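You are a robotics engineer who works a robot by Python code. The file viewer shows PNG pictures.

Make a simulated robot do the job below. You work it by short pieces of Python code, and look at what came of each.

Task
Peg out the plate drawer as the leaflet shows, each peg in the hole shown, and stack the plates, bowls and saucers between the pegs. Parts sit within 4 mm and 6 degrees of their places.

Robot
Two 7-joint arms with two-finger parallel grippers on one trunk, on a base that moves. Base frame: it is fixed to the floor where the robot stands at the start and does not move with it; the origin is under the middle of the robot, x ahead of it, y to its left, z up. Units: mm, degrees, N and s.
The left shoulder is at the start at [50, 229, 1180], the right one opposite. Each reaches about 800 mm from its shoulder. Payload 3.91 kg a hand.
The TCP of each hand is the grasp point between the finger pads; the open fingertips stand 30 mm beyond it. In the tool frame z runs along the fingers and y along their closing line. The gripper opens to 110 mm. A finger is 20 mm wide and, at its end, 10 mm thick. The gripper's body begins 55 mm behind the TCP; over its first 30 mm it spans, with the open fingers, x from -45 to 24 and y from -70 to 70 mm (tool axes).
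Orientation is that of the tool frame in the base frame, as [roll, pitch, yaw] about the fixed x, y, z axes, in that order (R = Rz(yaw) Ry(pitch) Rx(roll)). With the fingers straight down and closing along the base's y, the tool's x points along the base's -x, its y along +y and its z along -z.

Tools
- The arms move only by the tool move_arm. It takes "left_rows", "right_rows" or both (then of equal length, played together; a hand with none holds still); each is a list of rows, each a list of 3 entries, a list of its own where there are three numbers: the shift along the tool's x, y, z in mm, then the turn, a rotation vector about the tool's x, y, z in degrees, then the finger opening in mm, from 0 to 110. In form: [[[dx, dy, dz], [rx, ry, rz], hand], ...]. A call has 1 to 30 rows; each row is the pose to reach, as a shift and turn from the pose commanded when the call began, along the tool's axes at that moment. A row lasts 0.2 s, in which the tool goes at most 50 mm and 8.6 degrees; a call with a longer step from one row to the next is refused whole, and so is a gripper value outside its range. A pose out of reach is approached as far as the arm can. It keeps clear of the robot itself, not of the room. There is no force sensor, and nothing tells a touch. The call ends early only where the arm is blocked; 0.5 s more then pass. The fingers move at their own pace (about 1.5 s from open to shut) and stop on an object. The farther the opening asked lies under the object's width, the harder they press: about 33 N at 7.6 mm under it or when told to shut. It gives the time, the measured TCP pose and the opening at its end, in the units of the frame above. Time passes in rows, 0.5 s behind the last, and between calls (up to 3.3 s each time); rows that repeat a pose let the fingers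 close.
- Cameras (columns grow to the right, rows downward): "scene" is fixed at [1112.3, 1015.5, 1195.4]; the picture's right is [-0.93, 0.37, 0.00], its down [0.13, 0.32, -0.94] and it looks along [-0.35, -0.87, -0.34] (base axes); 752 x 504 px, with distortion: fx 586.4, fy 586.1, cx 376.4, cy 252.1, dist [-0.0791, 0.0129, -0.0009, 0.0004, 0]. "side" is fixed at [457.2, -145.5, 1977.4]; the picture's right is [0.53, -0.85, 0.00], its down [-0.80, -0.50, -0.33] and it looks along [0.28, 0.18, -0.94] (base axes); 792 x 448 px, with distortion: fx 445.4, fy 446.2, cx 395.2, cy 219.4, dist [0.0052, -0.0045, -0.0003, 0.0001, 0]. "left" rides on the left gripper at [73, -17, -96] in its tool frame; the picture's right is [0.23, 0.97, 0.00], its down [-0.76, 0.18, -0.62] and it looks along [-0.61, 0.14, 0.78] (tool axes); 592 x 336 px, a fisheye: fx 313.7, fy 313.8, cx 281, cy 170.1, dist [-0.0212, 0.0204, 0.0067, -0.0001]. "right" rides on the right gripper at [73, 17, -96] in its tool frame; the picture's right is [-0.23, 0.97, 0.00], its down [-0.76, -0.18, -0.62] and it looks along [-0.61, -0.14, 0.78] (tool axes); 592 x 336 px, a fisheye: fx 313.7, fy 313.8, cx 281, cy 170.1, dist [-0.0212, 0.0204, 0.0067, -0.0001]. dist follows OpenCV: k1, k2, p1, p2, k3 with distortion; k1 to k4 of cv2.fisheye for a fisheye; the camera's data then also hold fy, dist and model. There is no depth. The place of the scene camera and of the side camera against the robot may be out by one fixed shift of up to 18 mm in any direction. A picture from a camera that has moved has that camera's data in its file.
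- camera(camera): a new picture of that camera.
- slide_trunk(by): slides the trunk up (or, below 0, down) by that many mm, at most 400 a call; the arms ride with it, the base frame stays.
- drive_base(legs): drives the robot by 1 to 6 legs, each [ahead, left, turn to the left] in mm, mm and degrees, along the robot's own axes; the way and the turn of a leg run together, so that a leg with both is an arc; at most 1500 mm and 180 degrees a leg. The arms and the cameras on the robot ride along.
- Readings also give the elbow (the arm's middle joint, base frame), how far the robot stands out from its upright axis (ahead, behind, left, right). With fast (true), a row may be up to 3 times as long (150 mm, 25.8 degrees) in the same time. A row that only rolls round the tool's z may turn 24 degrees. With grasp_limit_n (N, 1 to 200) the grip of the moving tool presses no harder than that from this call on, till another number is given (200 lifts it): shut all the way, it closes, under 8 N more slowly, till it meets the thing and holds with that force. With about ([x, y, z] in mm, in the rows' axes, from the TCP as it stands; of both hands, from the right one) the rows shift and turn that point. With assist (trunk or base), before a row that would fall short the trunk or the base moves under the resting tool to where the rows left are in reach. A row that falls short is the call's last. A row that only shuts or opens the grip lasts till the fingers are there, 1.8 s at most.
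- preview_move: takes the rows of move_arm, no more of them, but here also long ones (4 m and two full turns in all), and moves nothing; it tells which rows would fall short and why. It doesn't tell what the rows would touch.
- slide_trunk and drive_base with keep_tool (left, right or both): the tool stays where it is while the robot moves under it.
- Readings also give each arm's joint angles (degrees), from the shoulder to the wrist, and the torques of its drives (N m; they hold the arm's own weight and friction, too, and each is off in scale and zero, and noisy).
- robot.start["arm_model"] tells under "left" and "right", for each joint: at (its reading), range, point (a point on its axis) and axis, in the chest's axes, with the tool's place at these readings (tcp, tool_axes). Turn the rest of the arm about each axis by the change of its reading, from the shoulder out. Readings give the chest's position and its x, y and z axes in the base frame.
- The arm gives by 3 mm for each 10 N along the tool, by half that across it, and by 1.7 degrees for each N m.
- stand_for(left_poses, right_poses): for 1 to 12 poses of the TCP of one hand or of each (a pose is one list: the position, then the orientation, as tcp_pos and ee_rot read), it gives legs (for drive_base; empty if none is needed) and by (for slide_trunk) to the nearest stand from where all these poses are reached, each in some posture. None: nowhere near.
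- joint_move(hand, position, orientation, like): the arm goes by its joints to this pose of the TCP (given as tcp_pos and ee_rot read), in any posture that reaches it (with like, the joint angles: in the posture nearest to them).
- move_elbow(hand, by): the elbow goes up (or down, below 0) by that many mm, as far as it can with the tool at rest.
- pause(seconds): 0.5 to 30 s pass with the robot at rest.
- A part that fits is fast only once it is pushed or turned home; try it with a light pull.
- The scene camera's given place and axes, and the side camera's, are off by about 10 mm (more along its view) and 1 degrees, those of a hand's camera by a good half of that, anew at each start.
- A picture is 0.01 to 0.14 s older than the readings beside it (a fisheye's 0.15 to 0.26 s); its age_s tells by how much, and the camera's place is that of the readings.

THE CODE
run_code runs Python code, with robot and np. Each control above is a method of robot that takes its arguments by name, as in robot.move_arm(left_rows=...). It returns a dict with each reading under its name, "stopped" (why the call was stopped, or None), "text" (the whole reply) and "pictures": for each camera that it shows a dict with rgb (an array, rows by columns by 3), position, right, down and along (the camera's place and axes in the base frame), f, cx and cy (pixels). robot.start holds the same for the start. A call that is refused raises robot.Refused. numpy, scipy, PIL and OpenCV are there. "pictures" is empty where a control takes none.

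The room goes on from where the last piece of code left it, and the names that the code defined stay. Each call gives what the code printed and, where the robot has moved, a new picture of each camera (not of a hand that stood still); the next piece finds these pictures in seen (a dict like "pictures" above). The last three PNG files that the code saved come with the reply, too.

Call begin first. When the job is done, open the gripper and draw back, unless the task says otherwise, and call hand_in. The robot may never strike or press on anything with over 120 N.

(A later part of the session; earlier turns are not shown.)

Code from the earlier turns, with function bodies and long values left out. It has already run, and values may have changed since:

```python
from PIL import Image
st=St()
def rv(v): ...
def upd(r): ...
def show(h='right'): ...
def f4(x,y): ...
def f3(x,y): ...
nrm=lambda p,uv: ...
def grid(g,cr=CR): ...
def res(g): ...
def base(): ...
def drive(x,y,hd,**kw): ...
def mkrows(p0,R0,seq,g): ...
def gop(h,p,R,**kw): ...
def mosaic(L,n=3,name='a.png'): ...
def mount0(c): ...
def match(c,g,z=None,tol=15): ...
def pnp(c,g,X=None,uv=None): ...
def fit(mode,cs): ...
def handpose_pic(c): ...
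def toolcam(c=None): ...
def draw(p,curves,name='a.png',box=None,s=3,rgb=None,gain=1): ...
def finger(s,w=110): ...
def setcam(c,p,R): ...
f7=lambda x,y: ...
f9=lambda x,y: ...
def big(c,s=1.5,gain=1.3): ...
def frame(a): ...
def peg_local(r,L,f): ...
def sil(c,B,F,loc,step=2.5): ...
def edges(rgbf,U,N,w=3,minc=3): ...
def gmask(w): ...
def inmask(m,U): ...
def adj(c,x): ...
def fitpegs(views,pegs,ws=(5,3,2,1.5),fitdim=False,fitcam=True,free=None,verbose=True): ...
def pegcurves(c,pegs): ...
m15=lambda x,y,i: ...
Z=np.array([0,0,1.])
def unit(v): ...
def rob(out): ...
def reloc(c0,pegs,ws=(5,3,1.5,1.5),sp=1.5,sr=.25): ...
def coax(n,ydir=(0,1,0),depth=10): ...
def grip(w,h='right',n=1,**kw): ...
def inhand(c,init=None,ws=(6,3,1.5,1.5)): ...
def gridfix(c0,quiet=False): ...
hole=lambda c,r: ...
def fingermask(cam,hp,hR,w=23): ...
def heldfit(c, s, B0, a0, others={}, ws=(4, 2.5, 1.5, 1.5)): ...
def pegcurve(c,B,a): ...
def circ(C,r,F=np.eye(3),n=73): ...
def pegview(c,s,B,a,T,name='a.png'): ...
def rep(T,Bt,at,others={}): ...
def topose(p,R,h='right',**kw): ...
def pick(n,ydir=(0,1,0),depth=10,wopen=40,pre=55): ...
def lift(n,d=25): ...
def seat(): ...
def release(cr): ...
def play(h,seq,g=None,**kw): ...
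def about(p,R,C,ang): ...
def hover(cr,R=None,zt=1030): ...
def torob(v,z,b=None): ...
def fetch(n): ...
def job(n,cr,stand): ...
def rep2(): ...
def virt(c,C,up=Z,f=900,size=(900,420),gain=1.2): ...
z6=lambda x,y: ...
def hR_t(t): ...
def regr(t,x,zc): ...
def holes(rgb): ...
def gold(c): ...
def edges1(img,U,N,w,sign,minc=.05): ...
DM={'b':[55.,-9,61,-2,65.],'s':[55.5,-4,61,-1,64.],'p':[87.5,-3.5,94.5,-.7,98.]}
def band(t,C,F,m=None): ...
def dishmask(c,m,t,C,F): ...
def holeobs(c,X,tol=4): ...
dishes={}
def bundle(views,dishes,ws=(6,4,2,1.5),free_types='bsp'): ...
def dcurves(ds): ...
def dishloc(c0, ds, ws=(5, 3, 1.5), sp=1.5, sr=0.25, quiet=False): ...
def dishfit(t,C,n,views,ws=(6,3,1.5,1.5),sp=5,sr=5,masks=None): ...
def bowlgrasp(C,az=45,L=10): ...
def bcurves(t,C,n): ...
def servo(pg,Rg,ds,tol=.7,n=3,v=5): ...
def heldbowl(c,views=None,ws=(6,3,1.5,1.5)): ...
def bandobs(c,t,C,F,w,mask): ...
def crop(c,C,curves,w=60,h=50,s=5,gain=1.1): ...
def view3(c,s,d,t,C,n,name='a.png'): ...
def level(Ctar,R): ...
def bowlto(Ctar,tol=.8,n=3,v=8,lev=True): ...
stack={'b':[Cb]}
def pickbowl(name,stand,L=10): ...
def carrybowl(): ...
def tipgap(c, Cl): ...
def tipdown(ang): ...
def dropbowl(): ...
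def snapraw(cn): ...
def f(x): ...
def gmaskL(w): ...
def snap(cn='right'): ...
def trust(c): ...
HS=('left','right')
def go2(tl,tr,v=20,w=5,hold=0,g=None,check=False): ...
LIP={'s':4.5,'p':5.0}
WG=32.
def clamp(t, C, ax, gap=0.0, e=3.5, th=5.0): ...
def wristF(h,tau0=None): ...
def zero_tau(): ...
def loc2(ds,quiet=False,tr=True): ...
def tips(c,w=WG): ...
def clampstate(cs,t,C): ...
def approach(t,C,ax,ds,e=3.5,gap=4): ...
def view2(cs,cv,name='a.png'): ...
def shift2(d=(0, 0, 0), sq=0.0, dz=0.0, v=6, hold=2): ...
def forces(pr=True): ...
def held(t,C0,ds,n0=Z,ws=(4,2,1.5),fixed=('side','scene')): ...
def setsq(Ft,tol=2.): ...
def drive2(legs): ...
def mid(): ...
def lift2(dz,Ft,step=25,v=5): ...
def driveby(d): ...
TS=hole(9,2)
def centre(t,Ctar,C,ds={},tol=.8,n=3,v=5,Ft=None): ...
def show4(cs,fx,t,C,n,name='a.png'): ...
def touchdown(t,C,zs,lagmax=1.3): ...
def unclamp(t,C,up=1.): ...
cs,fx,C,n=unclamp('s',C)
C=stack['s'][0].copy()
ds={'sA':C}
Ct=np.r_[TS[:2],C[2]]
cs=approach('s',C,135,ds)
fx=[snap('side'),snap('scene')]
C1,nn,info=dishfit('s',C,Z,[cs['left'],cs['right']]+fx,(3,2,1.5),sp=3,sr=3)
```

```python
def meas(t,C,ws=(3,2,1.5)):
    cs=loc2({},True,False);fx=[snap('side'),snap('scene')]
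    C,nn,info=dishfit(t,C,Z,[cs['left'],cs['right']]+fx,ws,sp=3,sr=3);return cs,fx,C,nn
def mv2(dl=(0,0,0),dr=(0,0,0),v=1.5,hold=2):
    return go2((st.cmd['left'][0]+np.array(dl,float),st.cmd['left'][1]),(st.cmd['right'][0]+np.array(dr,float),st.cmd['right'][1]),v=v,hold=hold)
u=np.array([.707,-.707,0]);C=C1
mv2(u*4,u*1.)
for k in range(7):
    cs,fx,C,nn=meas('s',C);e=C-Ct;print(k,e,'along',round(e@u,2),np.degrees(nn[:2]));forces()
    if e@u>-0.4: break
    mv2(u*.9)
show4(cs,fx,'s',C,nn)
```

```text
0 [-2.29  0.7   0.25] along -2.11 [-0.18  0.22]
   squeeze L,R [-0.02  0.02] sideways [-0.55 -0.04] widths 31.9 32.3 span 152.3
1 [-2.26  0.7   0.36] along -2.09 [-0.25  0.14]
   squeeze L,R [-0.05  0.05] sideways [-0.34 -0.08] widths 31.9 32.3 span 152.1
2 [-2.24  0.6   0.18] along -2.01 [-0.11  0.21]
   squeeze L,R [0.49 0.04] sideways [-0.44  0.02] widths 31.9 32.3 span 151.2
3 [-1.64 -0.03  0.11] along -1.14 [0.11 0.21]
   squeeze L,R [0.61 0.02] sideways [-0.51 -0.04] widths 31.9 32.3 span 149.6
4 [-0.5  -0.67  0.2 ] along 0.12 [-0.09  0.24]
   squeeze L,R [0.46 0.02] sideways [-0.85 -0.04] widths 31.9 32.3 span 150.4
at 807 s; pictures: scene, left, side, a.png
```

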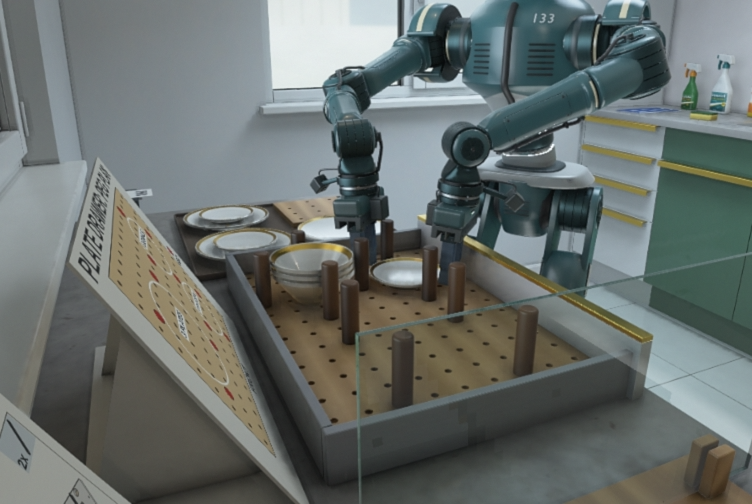

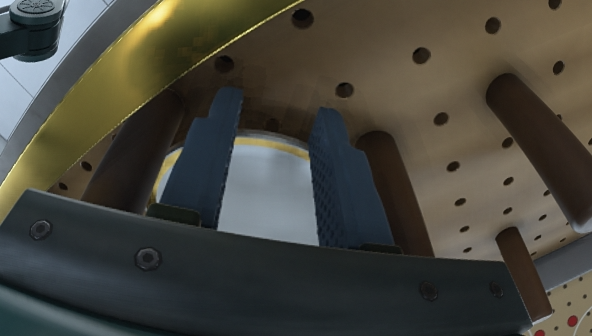

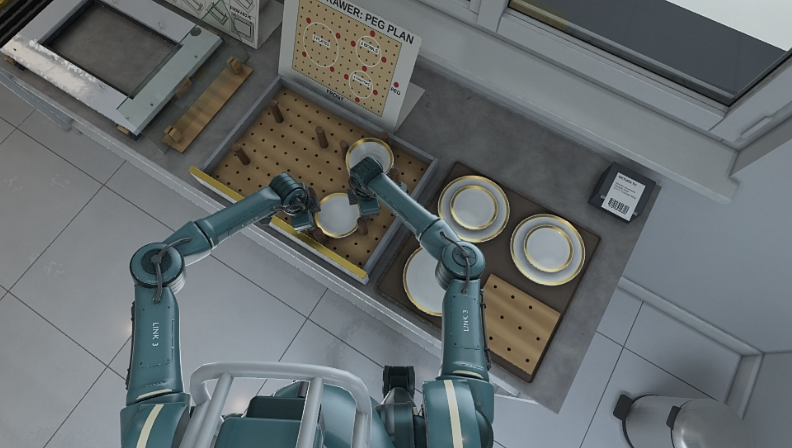

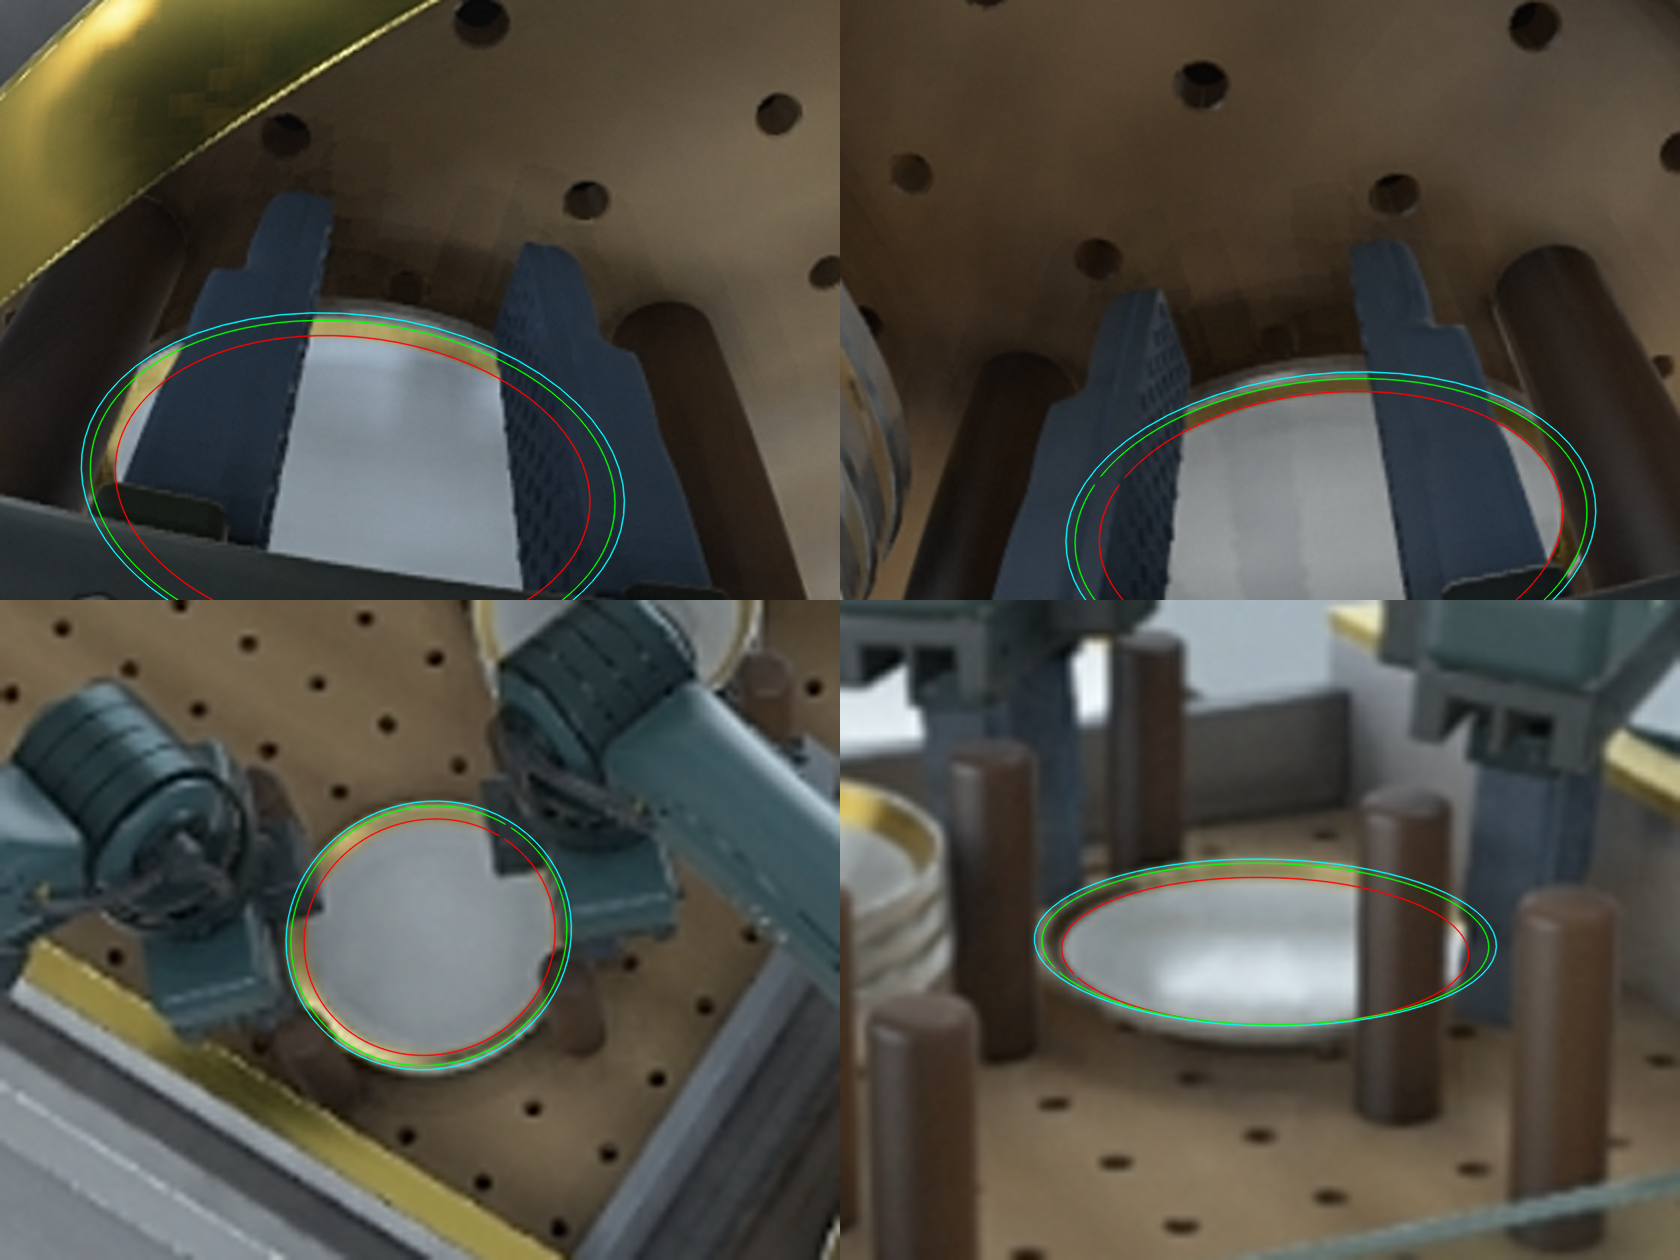

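```python
mv2(-u*4,u*1.)
shift2((0,0,15),v=4,hold=1);shift2((0,0,30),sq=-2,v=10,hold=2)
cs,fx,C,nn=meas('s',C);print(C-Ct,np.degrees(nn[:2]));stack['s'][0]=C
shift2((0,0,85),v=15,hold=1)
drive(177,-108,0)
C=dishes['pA'].copy()
go2(*clamp('p',C+Z*130+[0,8,0],90,gap=14),v=20,hold=2,check=True)
for h in HS: print(h,st.r[h+'_joint angles'],st.r[h+'_elbow'] if h+'_elbow' in st.r else '')
print(st.r['chest position'])
```

```text
[-0.59 -0.78  0.17] [-0.17  0.3 ]
base [ 185.9 -107.4   -0. ] [181.4, -107.0, 1194.8] [639.0, 295.0, 382.0, 361.0]
left [98.0, 26.4, -108.1, 79.5, -76.7, 73.4, 139.6] [517.5, 241.8, 1231.0]
right [78.0, 28.5, -76.5, 80.6, -98.8, 92.1, 140.5] [507.7, -465.8, 1144.7]
[181.6, -107.3, 1194.8]
at 817 s; pictures: scene, right, left, side
```

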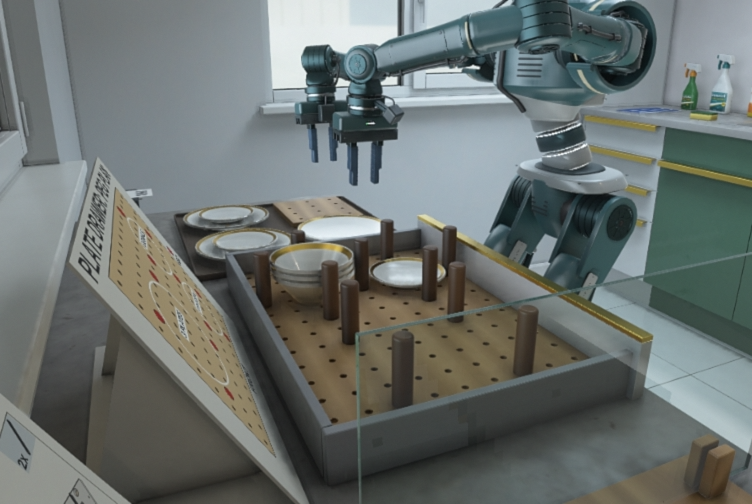

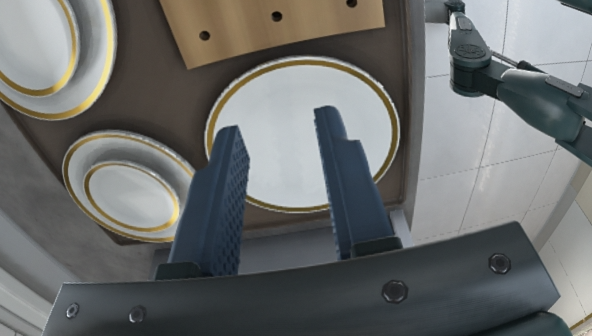

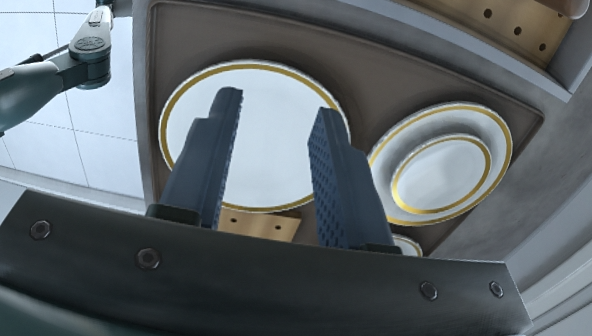

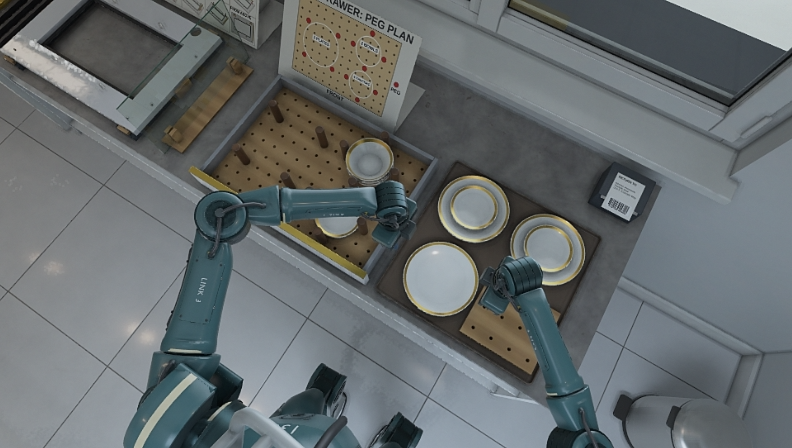

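```python
drive(174,-108,0)
C=dishes['pA'].copy()
go2(*clamp('p',C+Z*70,90,gap=8),v=20,hold=2,check=True)
cs=loc2(dishes);fx=[snap('side'),snap('scene')]
C1,nn,info=dishfit('p',C,Z,[cs['left'],cs['right']]+fx,(4,2,1.5),sp=3,sr=3);print(C1-C,np.degrees(nn[:2]),info)
cs=approach('p',C,90,dishes,e=1.5);zero_tau()
fx=[snap('side'),snap('scene')]
for h in HS: print(h,st.r[h+'_joint angles'],st.r[h+'_elbow'] if h+'_elbow' in st.r else '')
show4(cs,fx,'p',C,Z)
```

```text
base [ 170.3 -105.5    0.3] [170.0, -107.4, 1195.5] [590.0, 295.0, 421.0, 429.0]
loc left n 478 2 rms 0.53 d [ 0.63 -0.73 -0.12  0.    0.04  0.02] hand-cmd [-0.02 -1.06  0.17] [ 0.04  0.1  -0.23]
loc right n 584 3 rms 0.72 d [-0.46 -0.77 -0.24  0.04  0.02 -0.11] hand-cmd [ 0.24  0.63 -1.37] [-0.24 -0.01  0.02]
[ 0.01  0.03 -0.  ] [ 0.04 -0.03] (495, np.float64(0.59))
loc left n 258 1 rms 0.54 d [ 0.46 -1.84 -0.87  0.    0.1  -0.07] hand-cmd [ 1.01 -1.31 -1.08] [0.11 0.14 0.27]
loc right n 262 4 rms 0.67 d [ 0.85 -0.06 -0.26  0.04  0.04 -0.18] hand-cmd [ 0.56 -1.78  0.16] [0.37 0.3  0.01]
loc left n 229 1 rms 0.56 d [ 0.2  -1.16 -0.06 -0.08  0.02 -0.08] hand-cmd [0.27 0.83 0.84] [-0.12 -0.3   0.26]
loc right n 229 4 rms 0.62 d [-0.03 -0.73 -1.02 -0.02  0.08 -0.14] hand-cmd [-0.96 -0.75 -0.37] [ 0.19 -0.17 -0.03]
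   left radial gap [4.73 4.43] tip below top [-4.46 -4.29]
   right radial gap [4.6  4.34] tip below top [-3.13 -3.22]
   left radial gap [3.86 4.12] tip below top [5.67 5.57]
   right radial gap [3.4  3.41] tip below top [5.22 5.17]
   left radial gap [3.95 4.05] tip below top [6.07 5.99]
   right radial gap [3.81 3.95] tip below top [7.36 7.32]
   left radial gap [3.92 3.7 ] tip below top [7.1  7.31]
   right radial gap [3.63 3.44] tip below top [6.24 6.36]
left [84.1, 18.8, -111.3, 67.0, -82.5, 62.4, 137.2] [515.9, 202.1, 1158.9]
right [67.4, 23.7, -80.8, 68.6, -105.2, 78.8, 133.9] [489.9, -441.1, 1086.2]
at 826 s; pictures: scene, right, left, side, a.png
```

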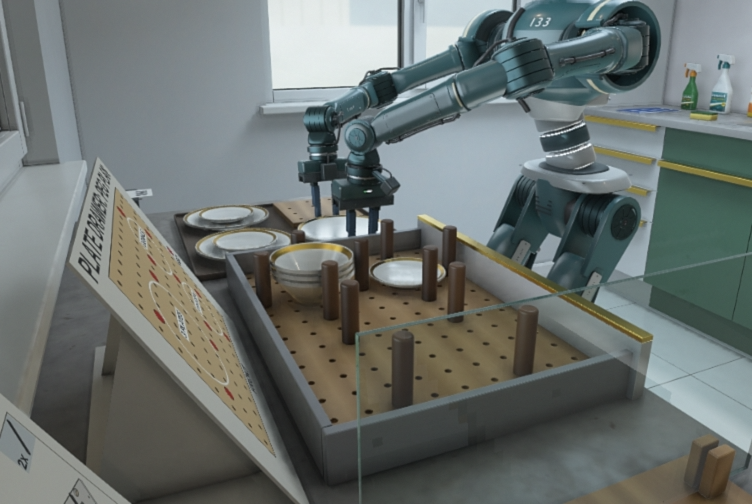

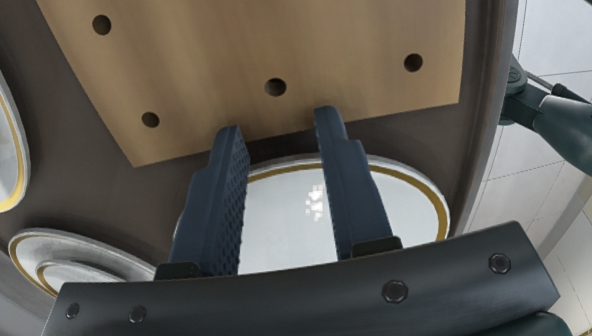

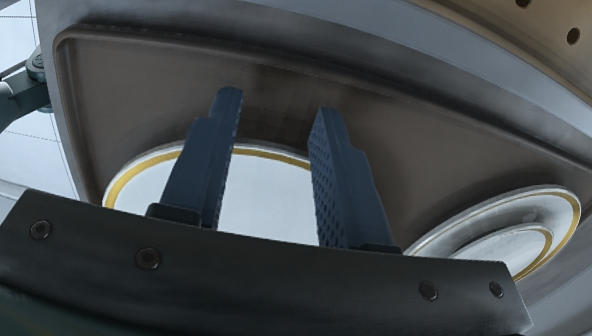

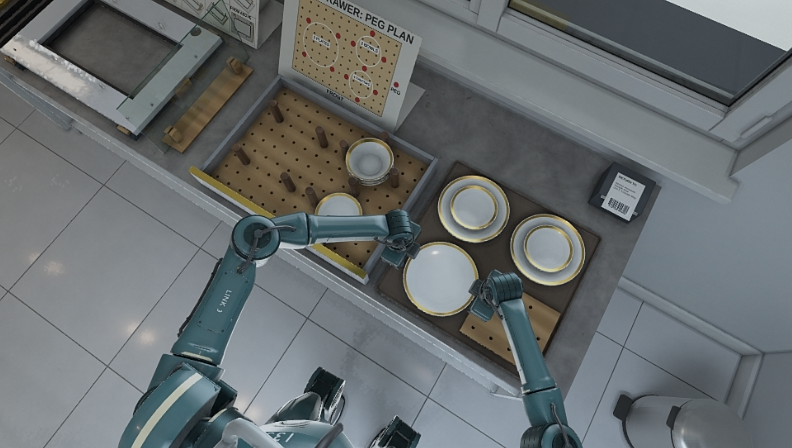

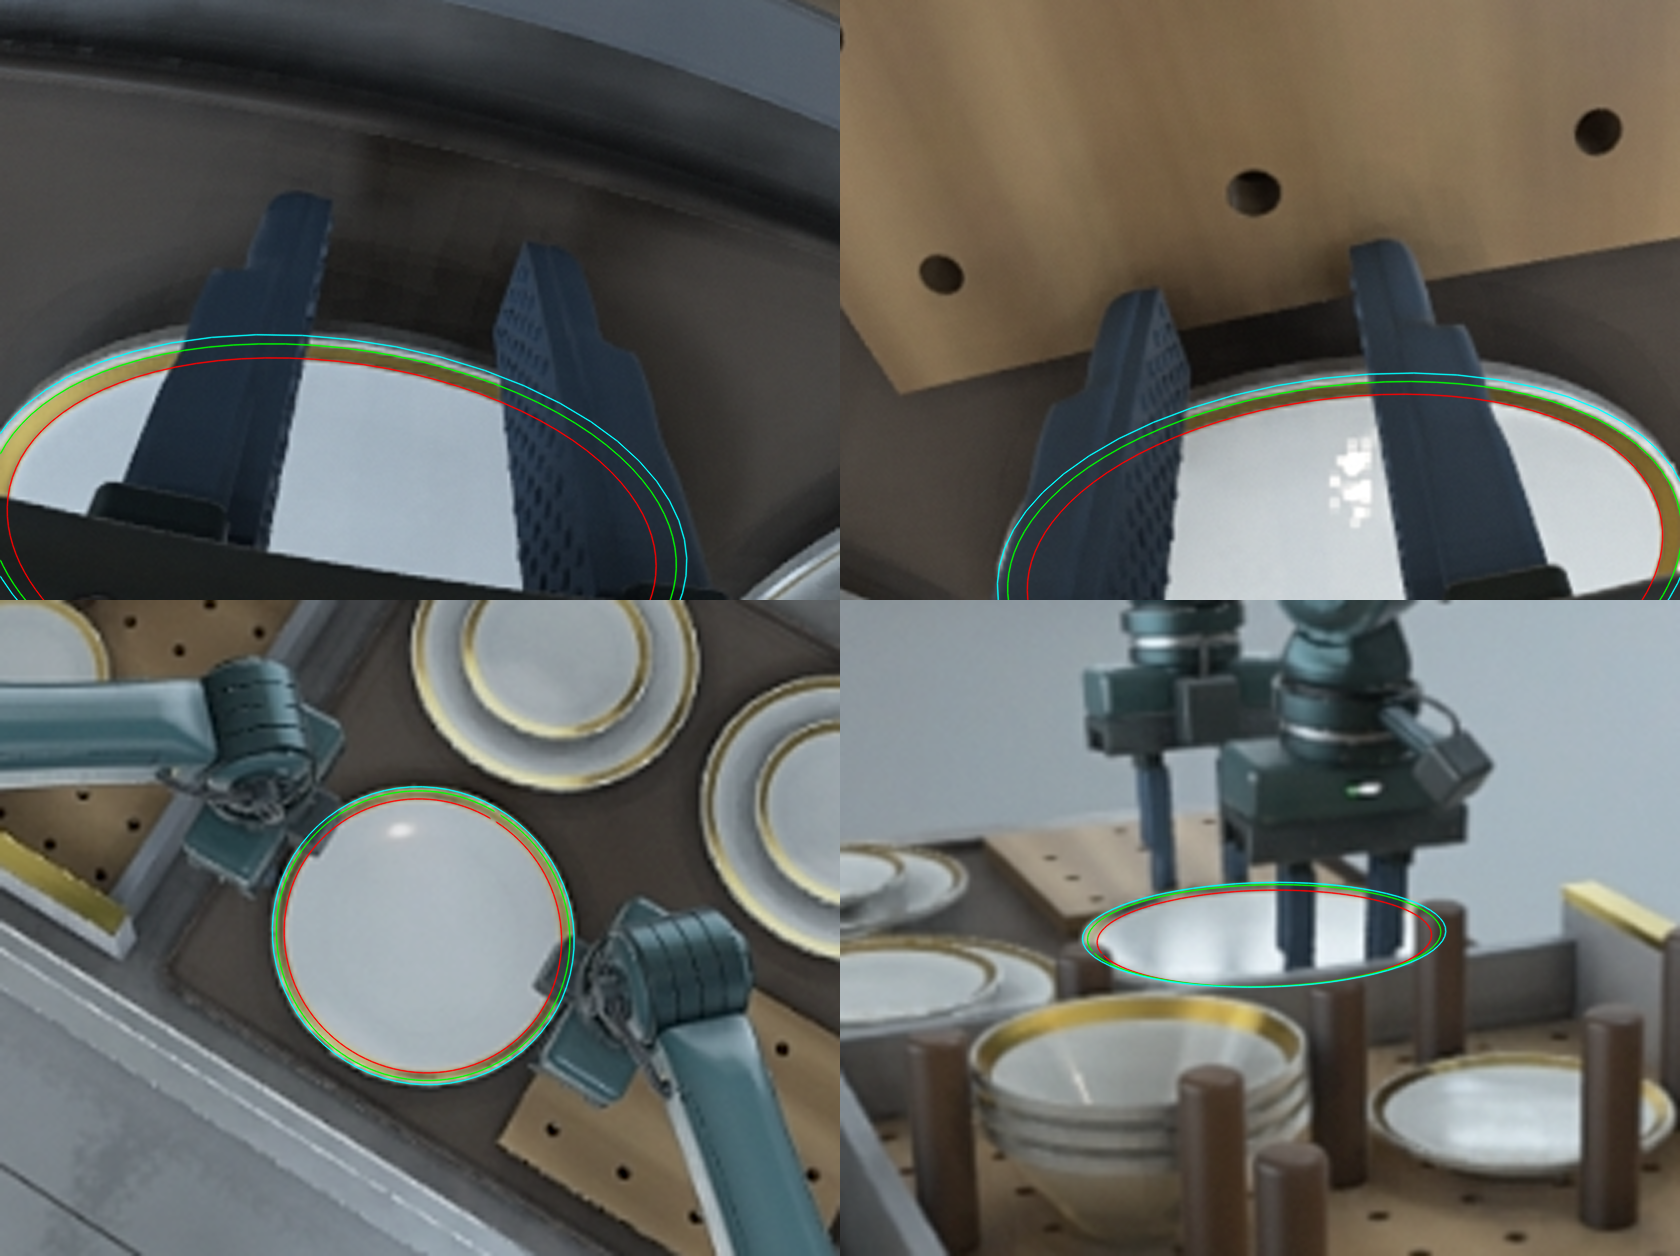

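```python
pA=dishes.pop('pA')
for k in range(4):
    mv2((0,4,0),(0,5.5,0),v=2,hold=1);forces()
mv2((0,0,0),(0,-4,0),v=2,hold=2);forces()
cs=loc2(dishes,False,False);fx=[snap('side'),snap('scene')]
C,nn,info=dishfit('p',pA+[0,16.5,0],Z,[cs['left'],cs['right']]+fx,(6,4,2,1.5),sp=3,sr=3);print(C,C-pA,np.degrees(nn[:2]),info)
clampstate(cs,'p',C);show4(cs,fx,'p',C,nn)
```

```text
squeeze L,R [0.33 0.17] sideways [0.42 0.03] widths 31.9 32.3 span 223.7
   squeeze L,R [0.37 2.32] sideways [ 0.6 -1.1] widths 31.9 32.0 span 222.7
   squeeze L,R [0.2 1.9] sideways [ 0.55 -0.92] widths 31.9 32.1 span 219.8
   squeeze L,R [0.19 2.07] sideways [ 0.26 -1.34] widths 31.9 32.1 span 215.1
   squeeze L,R [ 0.16 -0.03] sideways [ 0.36 -0.03] widths 31.9 32.1 span 219.7
loc left n 137 2 rms 0.52 d [ 0.13 -0.45 -0.9  -0.04  0.13  0.  ] hand-cmd [-0.14 -2.25  0.44] [-0.01  0.08  0.01]
loc right n 112 3 rms 0.61 d [ 0.25 -0.41 -0.21  0.04 -0.04 -0.12] hand-cmd [0.5  1.14 0.56] [-0.05 -0.02  0.01]
[ 716.94 -101.54  827.79] [ 0.88 16.92  0.29] [-0.07 -0.08] (336, np.float64(0.7))
   left radial gap [0.62 0.74] tip below top [6.98 7.14]
   right radial gap [1.53 1.22] tip below top [5.99 6.1 ]
at 830 s; pictures: scene, right, left, side, a.png
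```

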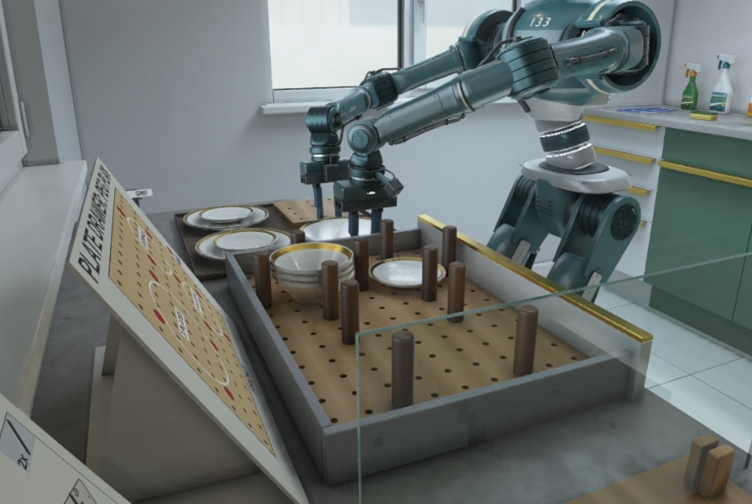

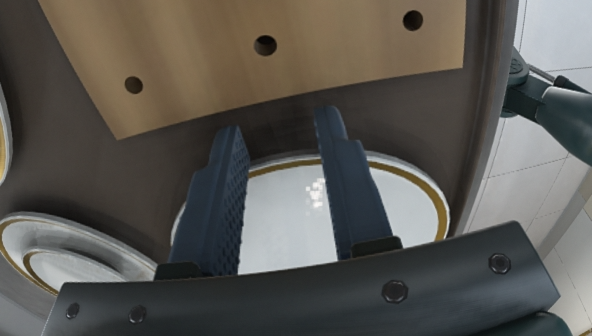

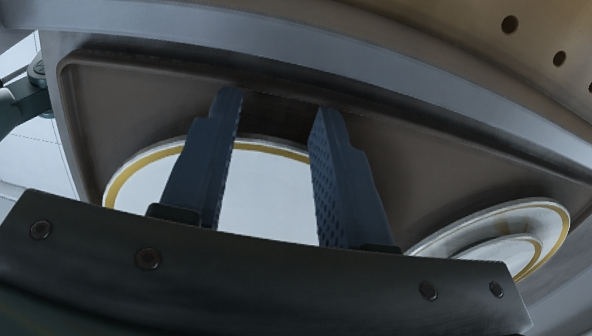

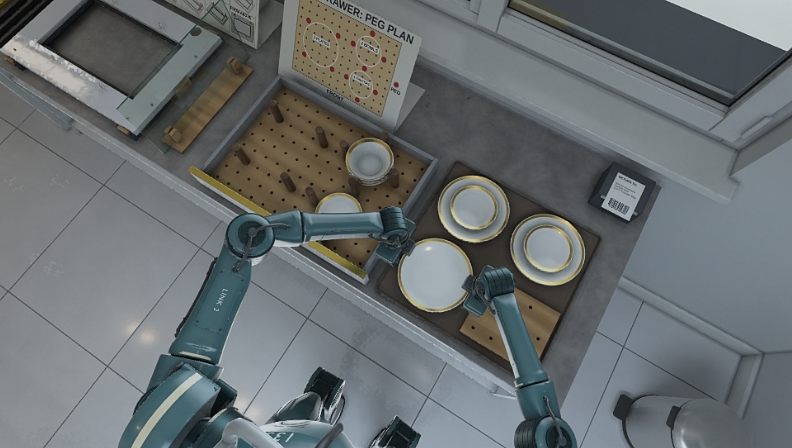

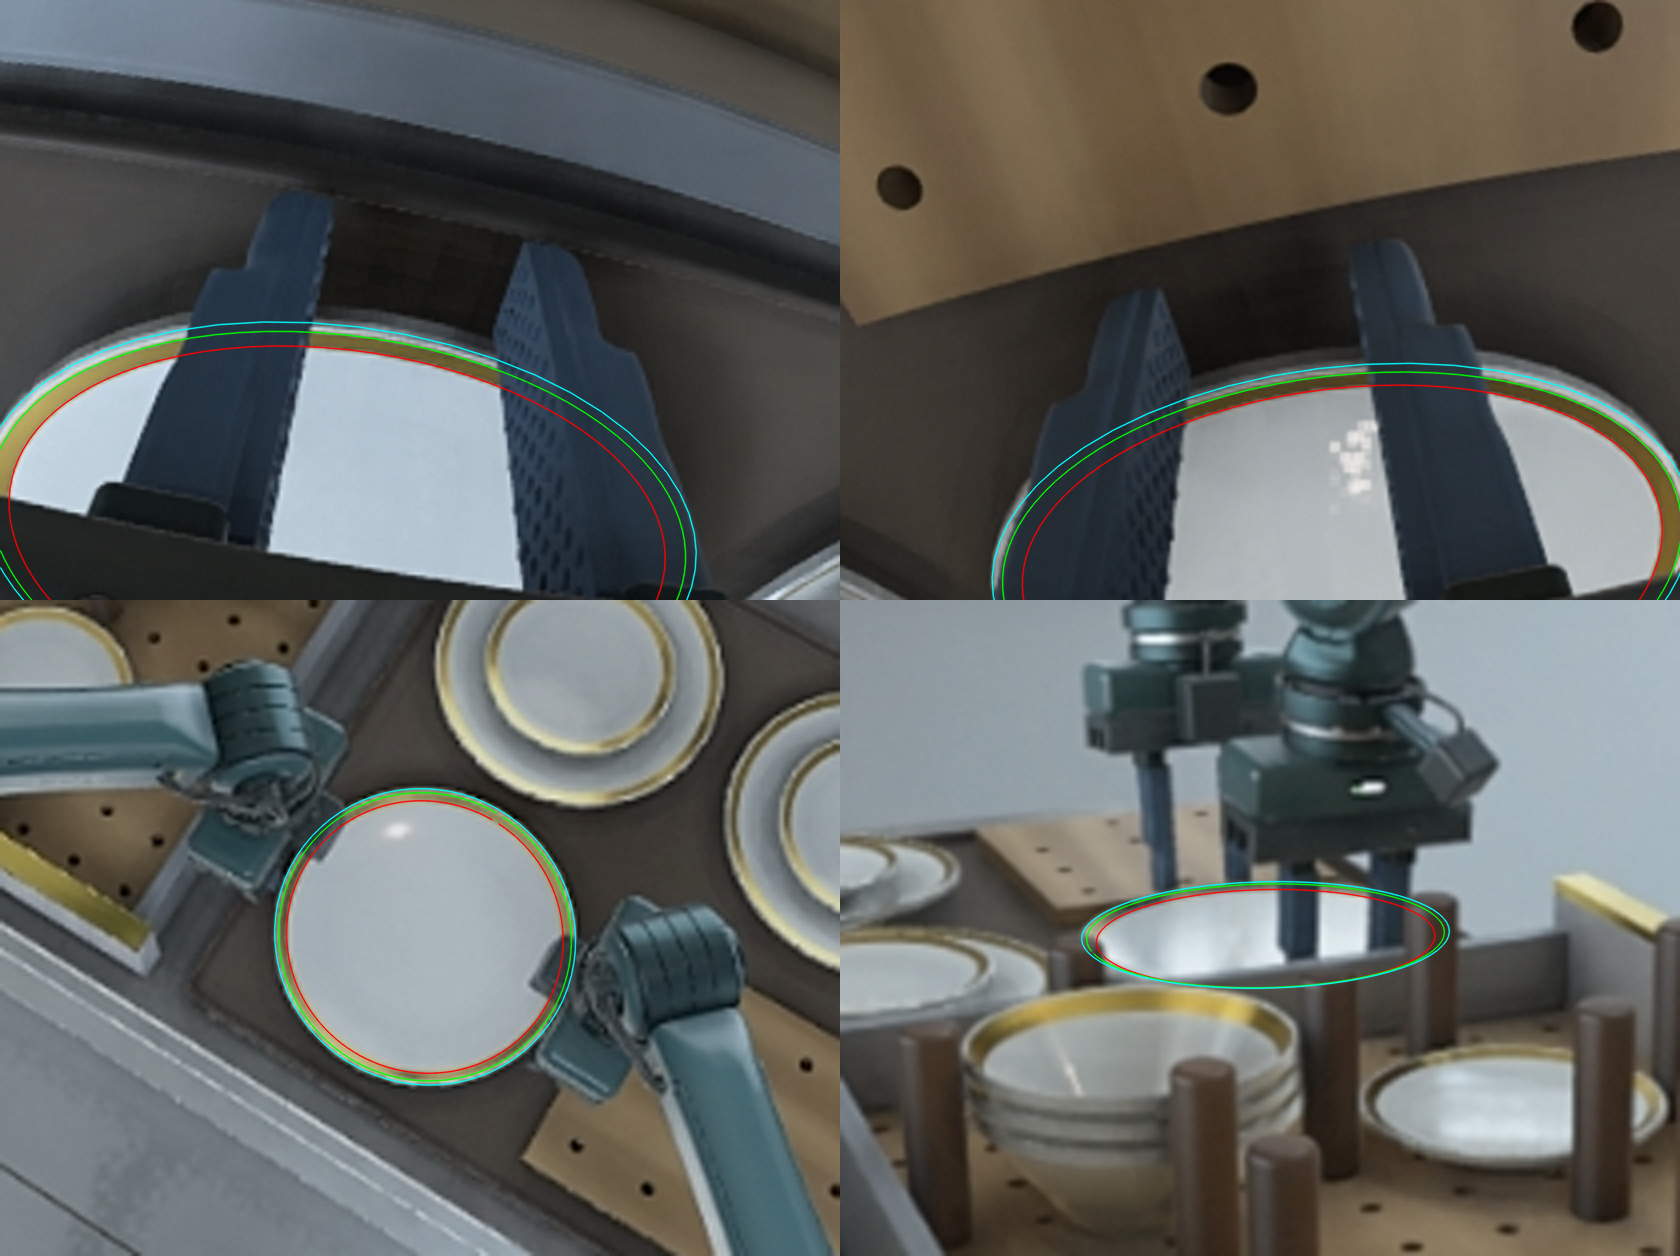

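```python
C[2]=827.5;ds=dict(dishes,pA=C.copy())
cs=loc2(ds,True,True)
tl,tr=clamp('p',C,90,gap=2.5,e=4)
for k in range(3):
    go2(tl,tr,v=2,hold=2);cs=loc2(ds,True);clampstate(cs,'p',C)
    er=max(np.abs((cs[h]['hp']-tt[0])*[.6,.6,1]).max() for h,tt in zip(HS,(tl,tr)))
    if er<.6: break
zero_tau()
shift2(sq=3,v=1.5);forces()
for k in range(12):
    shift2(sq=1.3,v=1);F=forces()
    if F>17: break
cs,fx,C,nn=held('p',C,dishes);st.rel=C-mid();st.n=nn
show4(cs,fx,'p',C,nn)
```

```text
left radial gap [3.24 3.06] tip below top [9.61 9.54]
   right radial gap [2.99 3.01] tip below top [8.8  8.73]
   left radial gap [2.12 2.47] tip below top [8.9  8.83]
   right radial gap [2.33 2.34] tip below top [9.47 9.5 ]
   squeeze L,R [0.03 0.36] sideways [-0.1  -0.43] widths 31.9 32.1 span 216.0
   squeeze L,R [0.78 0.39] sideways [ 0.26 -0.52] widths 32.0 32.1 span 212.7
   squeeze L,R [2.15 2.95] sideways [ 0.62 -1.89] widths 32.0 32.5 span 212.7
   squeeze L,R [4.67 7.01] sideways [ 0.41 -3.51] widths 32.0 32.5 span 212.2
   squeeze L,R [7.61 9.53] sideways [ 1.15 -5.57] widths 31.7 32.1 span 211.9
   squeeze L,R [ 9.21 11.48] sideways [ 1.37 -5.7 ] widths 31.7 32.0 span 211.7
   squeeze L,R [10.44 13.61] sideways [ 1.94 -7.03] widths 32.4 32.1 span 212.9
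   squeeze L,R [14.2  16.11] sideways [ 2.09 -7.49] widths 32.4 32.1 span 212.6
   squeeze L,R [14.71 17.91] sideways [ 2.15 -7.09] widths 32.4 32.2 span 212.5
   squeeze L,R [17.87 22.2 ] sideways [  1.43 -10.02] widths 32.4 32.2 span 211.5
p [ 717.41 -101.66  827.57] tilt [-0.1   0.01] (323, np.float64(0.75))
   left radial gap [-1.92 -2.03] tip below top [9.72 9.71]
   right radial gap [-2.02 -2.1 ] tip below top [10.   10.21]
at 841 s; pictures: scene, right, left, side, a.png
```

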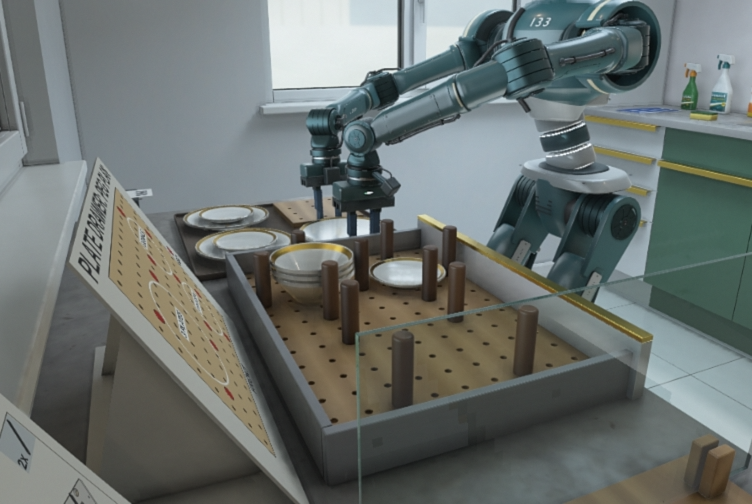

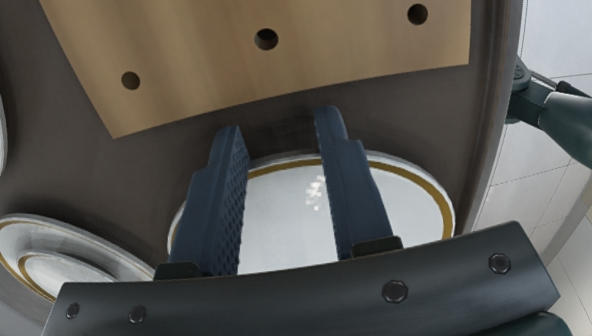

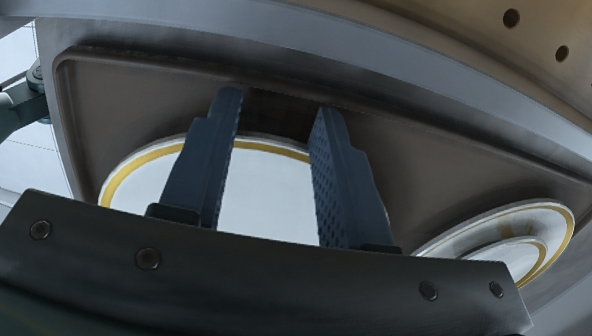

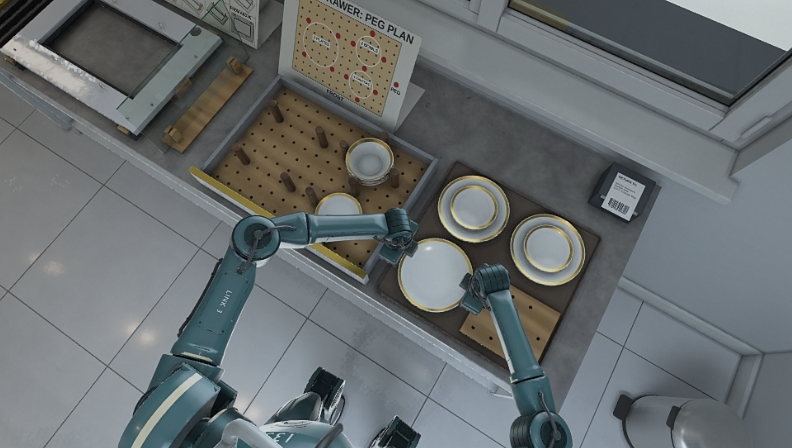

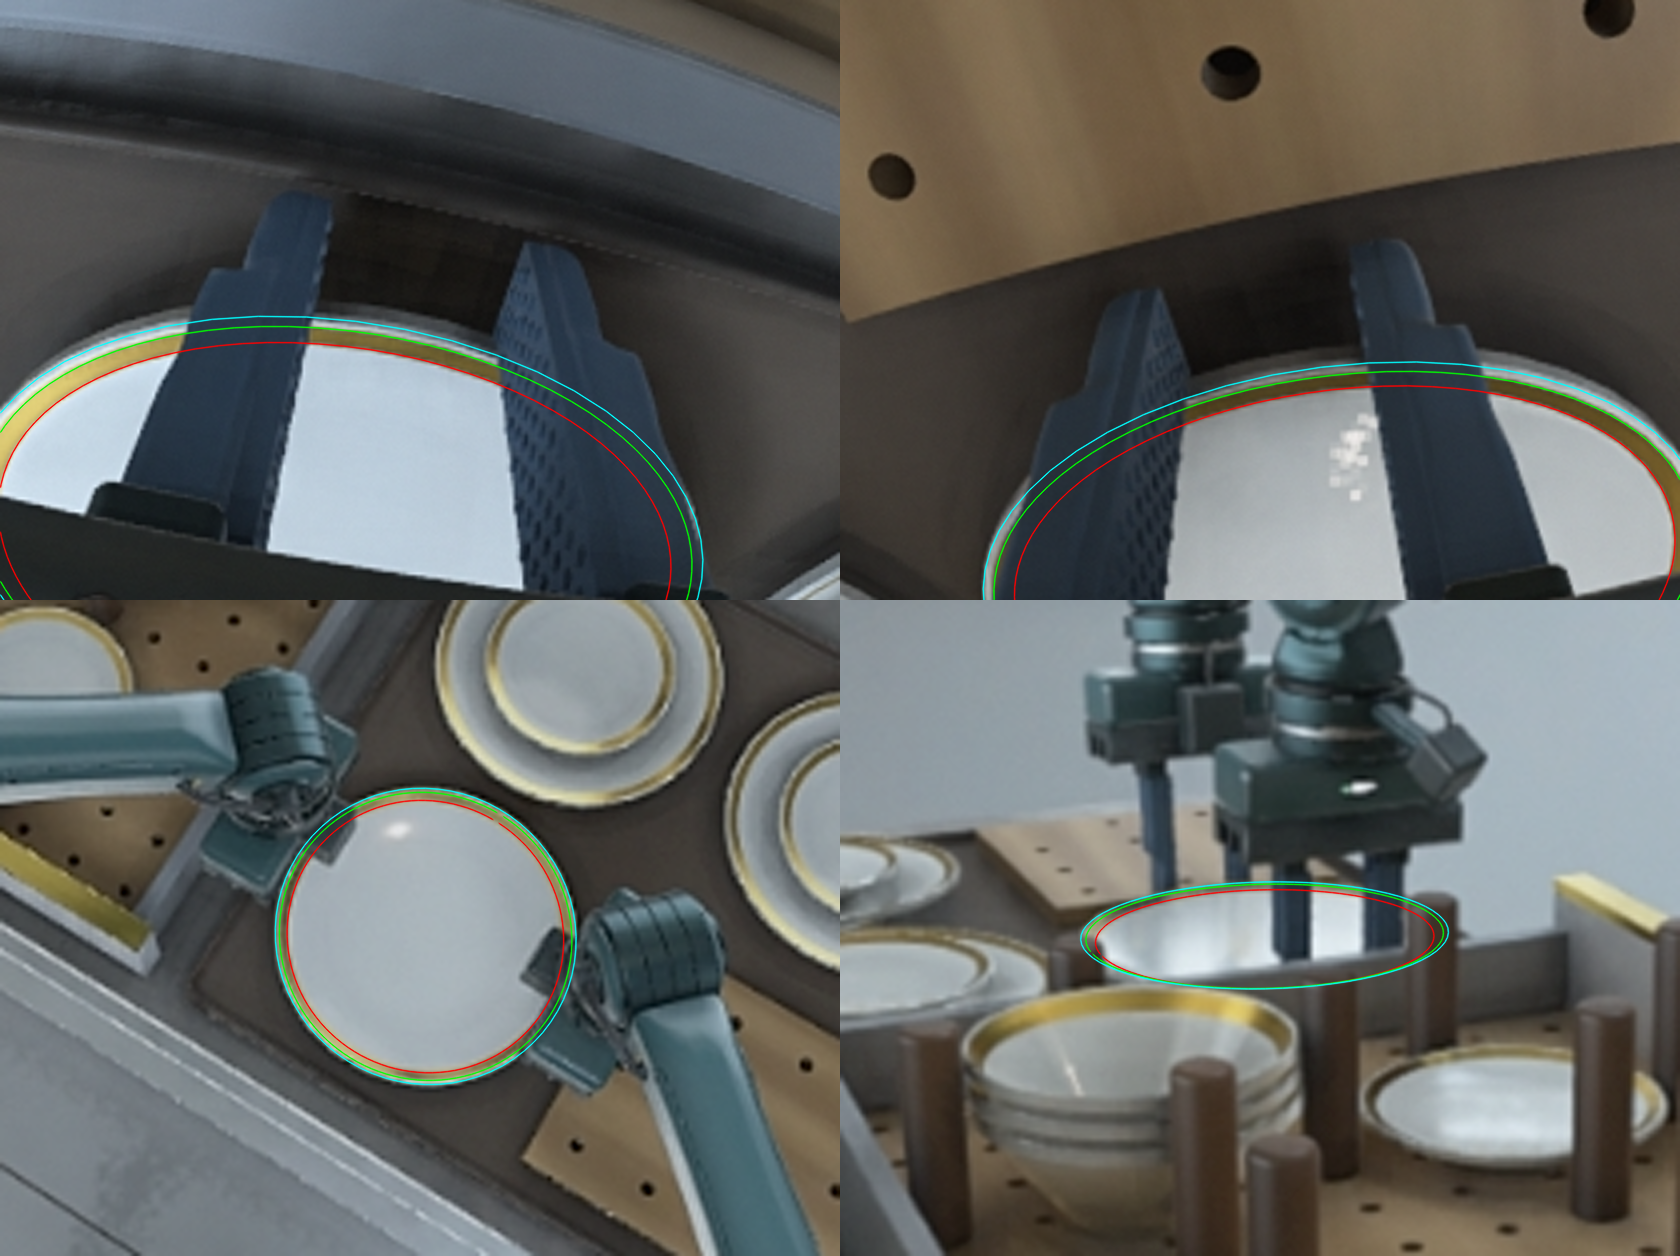

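```python
shift2((0,0,6),v=1.5);forces()
cs,fx,C,nn=held('p',mid()+st.rel,dishes)
upd(robot.pause(seconds=8));forces()
cs,fx,C,nn=held('p',C,dishes);st.rel=C-mid();st.n=nn
for h in HS: print(h,'tilt',np.degrees(np.arccos(-cs[h]['hR'][2,2])))
show4(cs,fx,'p',C,nn)
```

```text
squeeze L,R [17.86 21.41] sideways [ 2.35 -8.76] widths 32.4 32.2 span 211.5
p [ 717.36 -102.29  831.36] tilt [ 0.03 -0.6 ] (319, np.float64(0.66))
   left radial gap [-2.06 -2.18] tip below top [8.99 8.94]
   right radial gap [-1.98 -2.09] tip below top [10.78 11.01]
   squeeze L,R [17.94 21.45] sideways [ 1.97 -8.54] widths 32.4 32.2 span 211.5
p [ 717.46 -102.14  831.19] tilt [ 0.08 -0.63] (321, np.float64(0.68))
   left radial gap [-1.99 -2.17] tip below top [8.9  8.84]
   right radial gap [-2.01 -2.12] tip below top [10.83 11.05]
left tilt 3.204156760779681
right tilt 3.3660556945930096
at 851 s; pictures: scene, left, side, a.png
```

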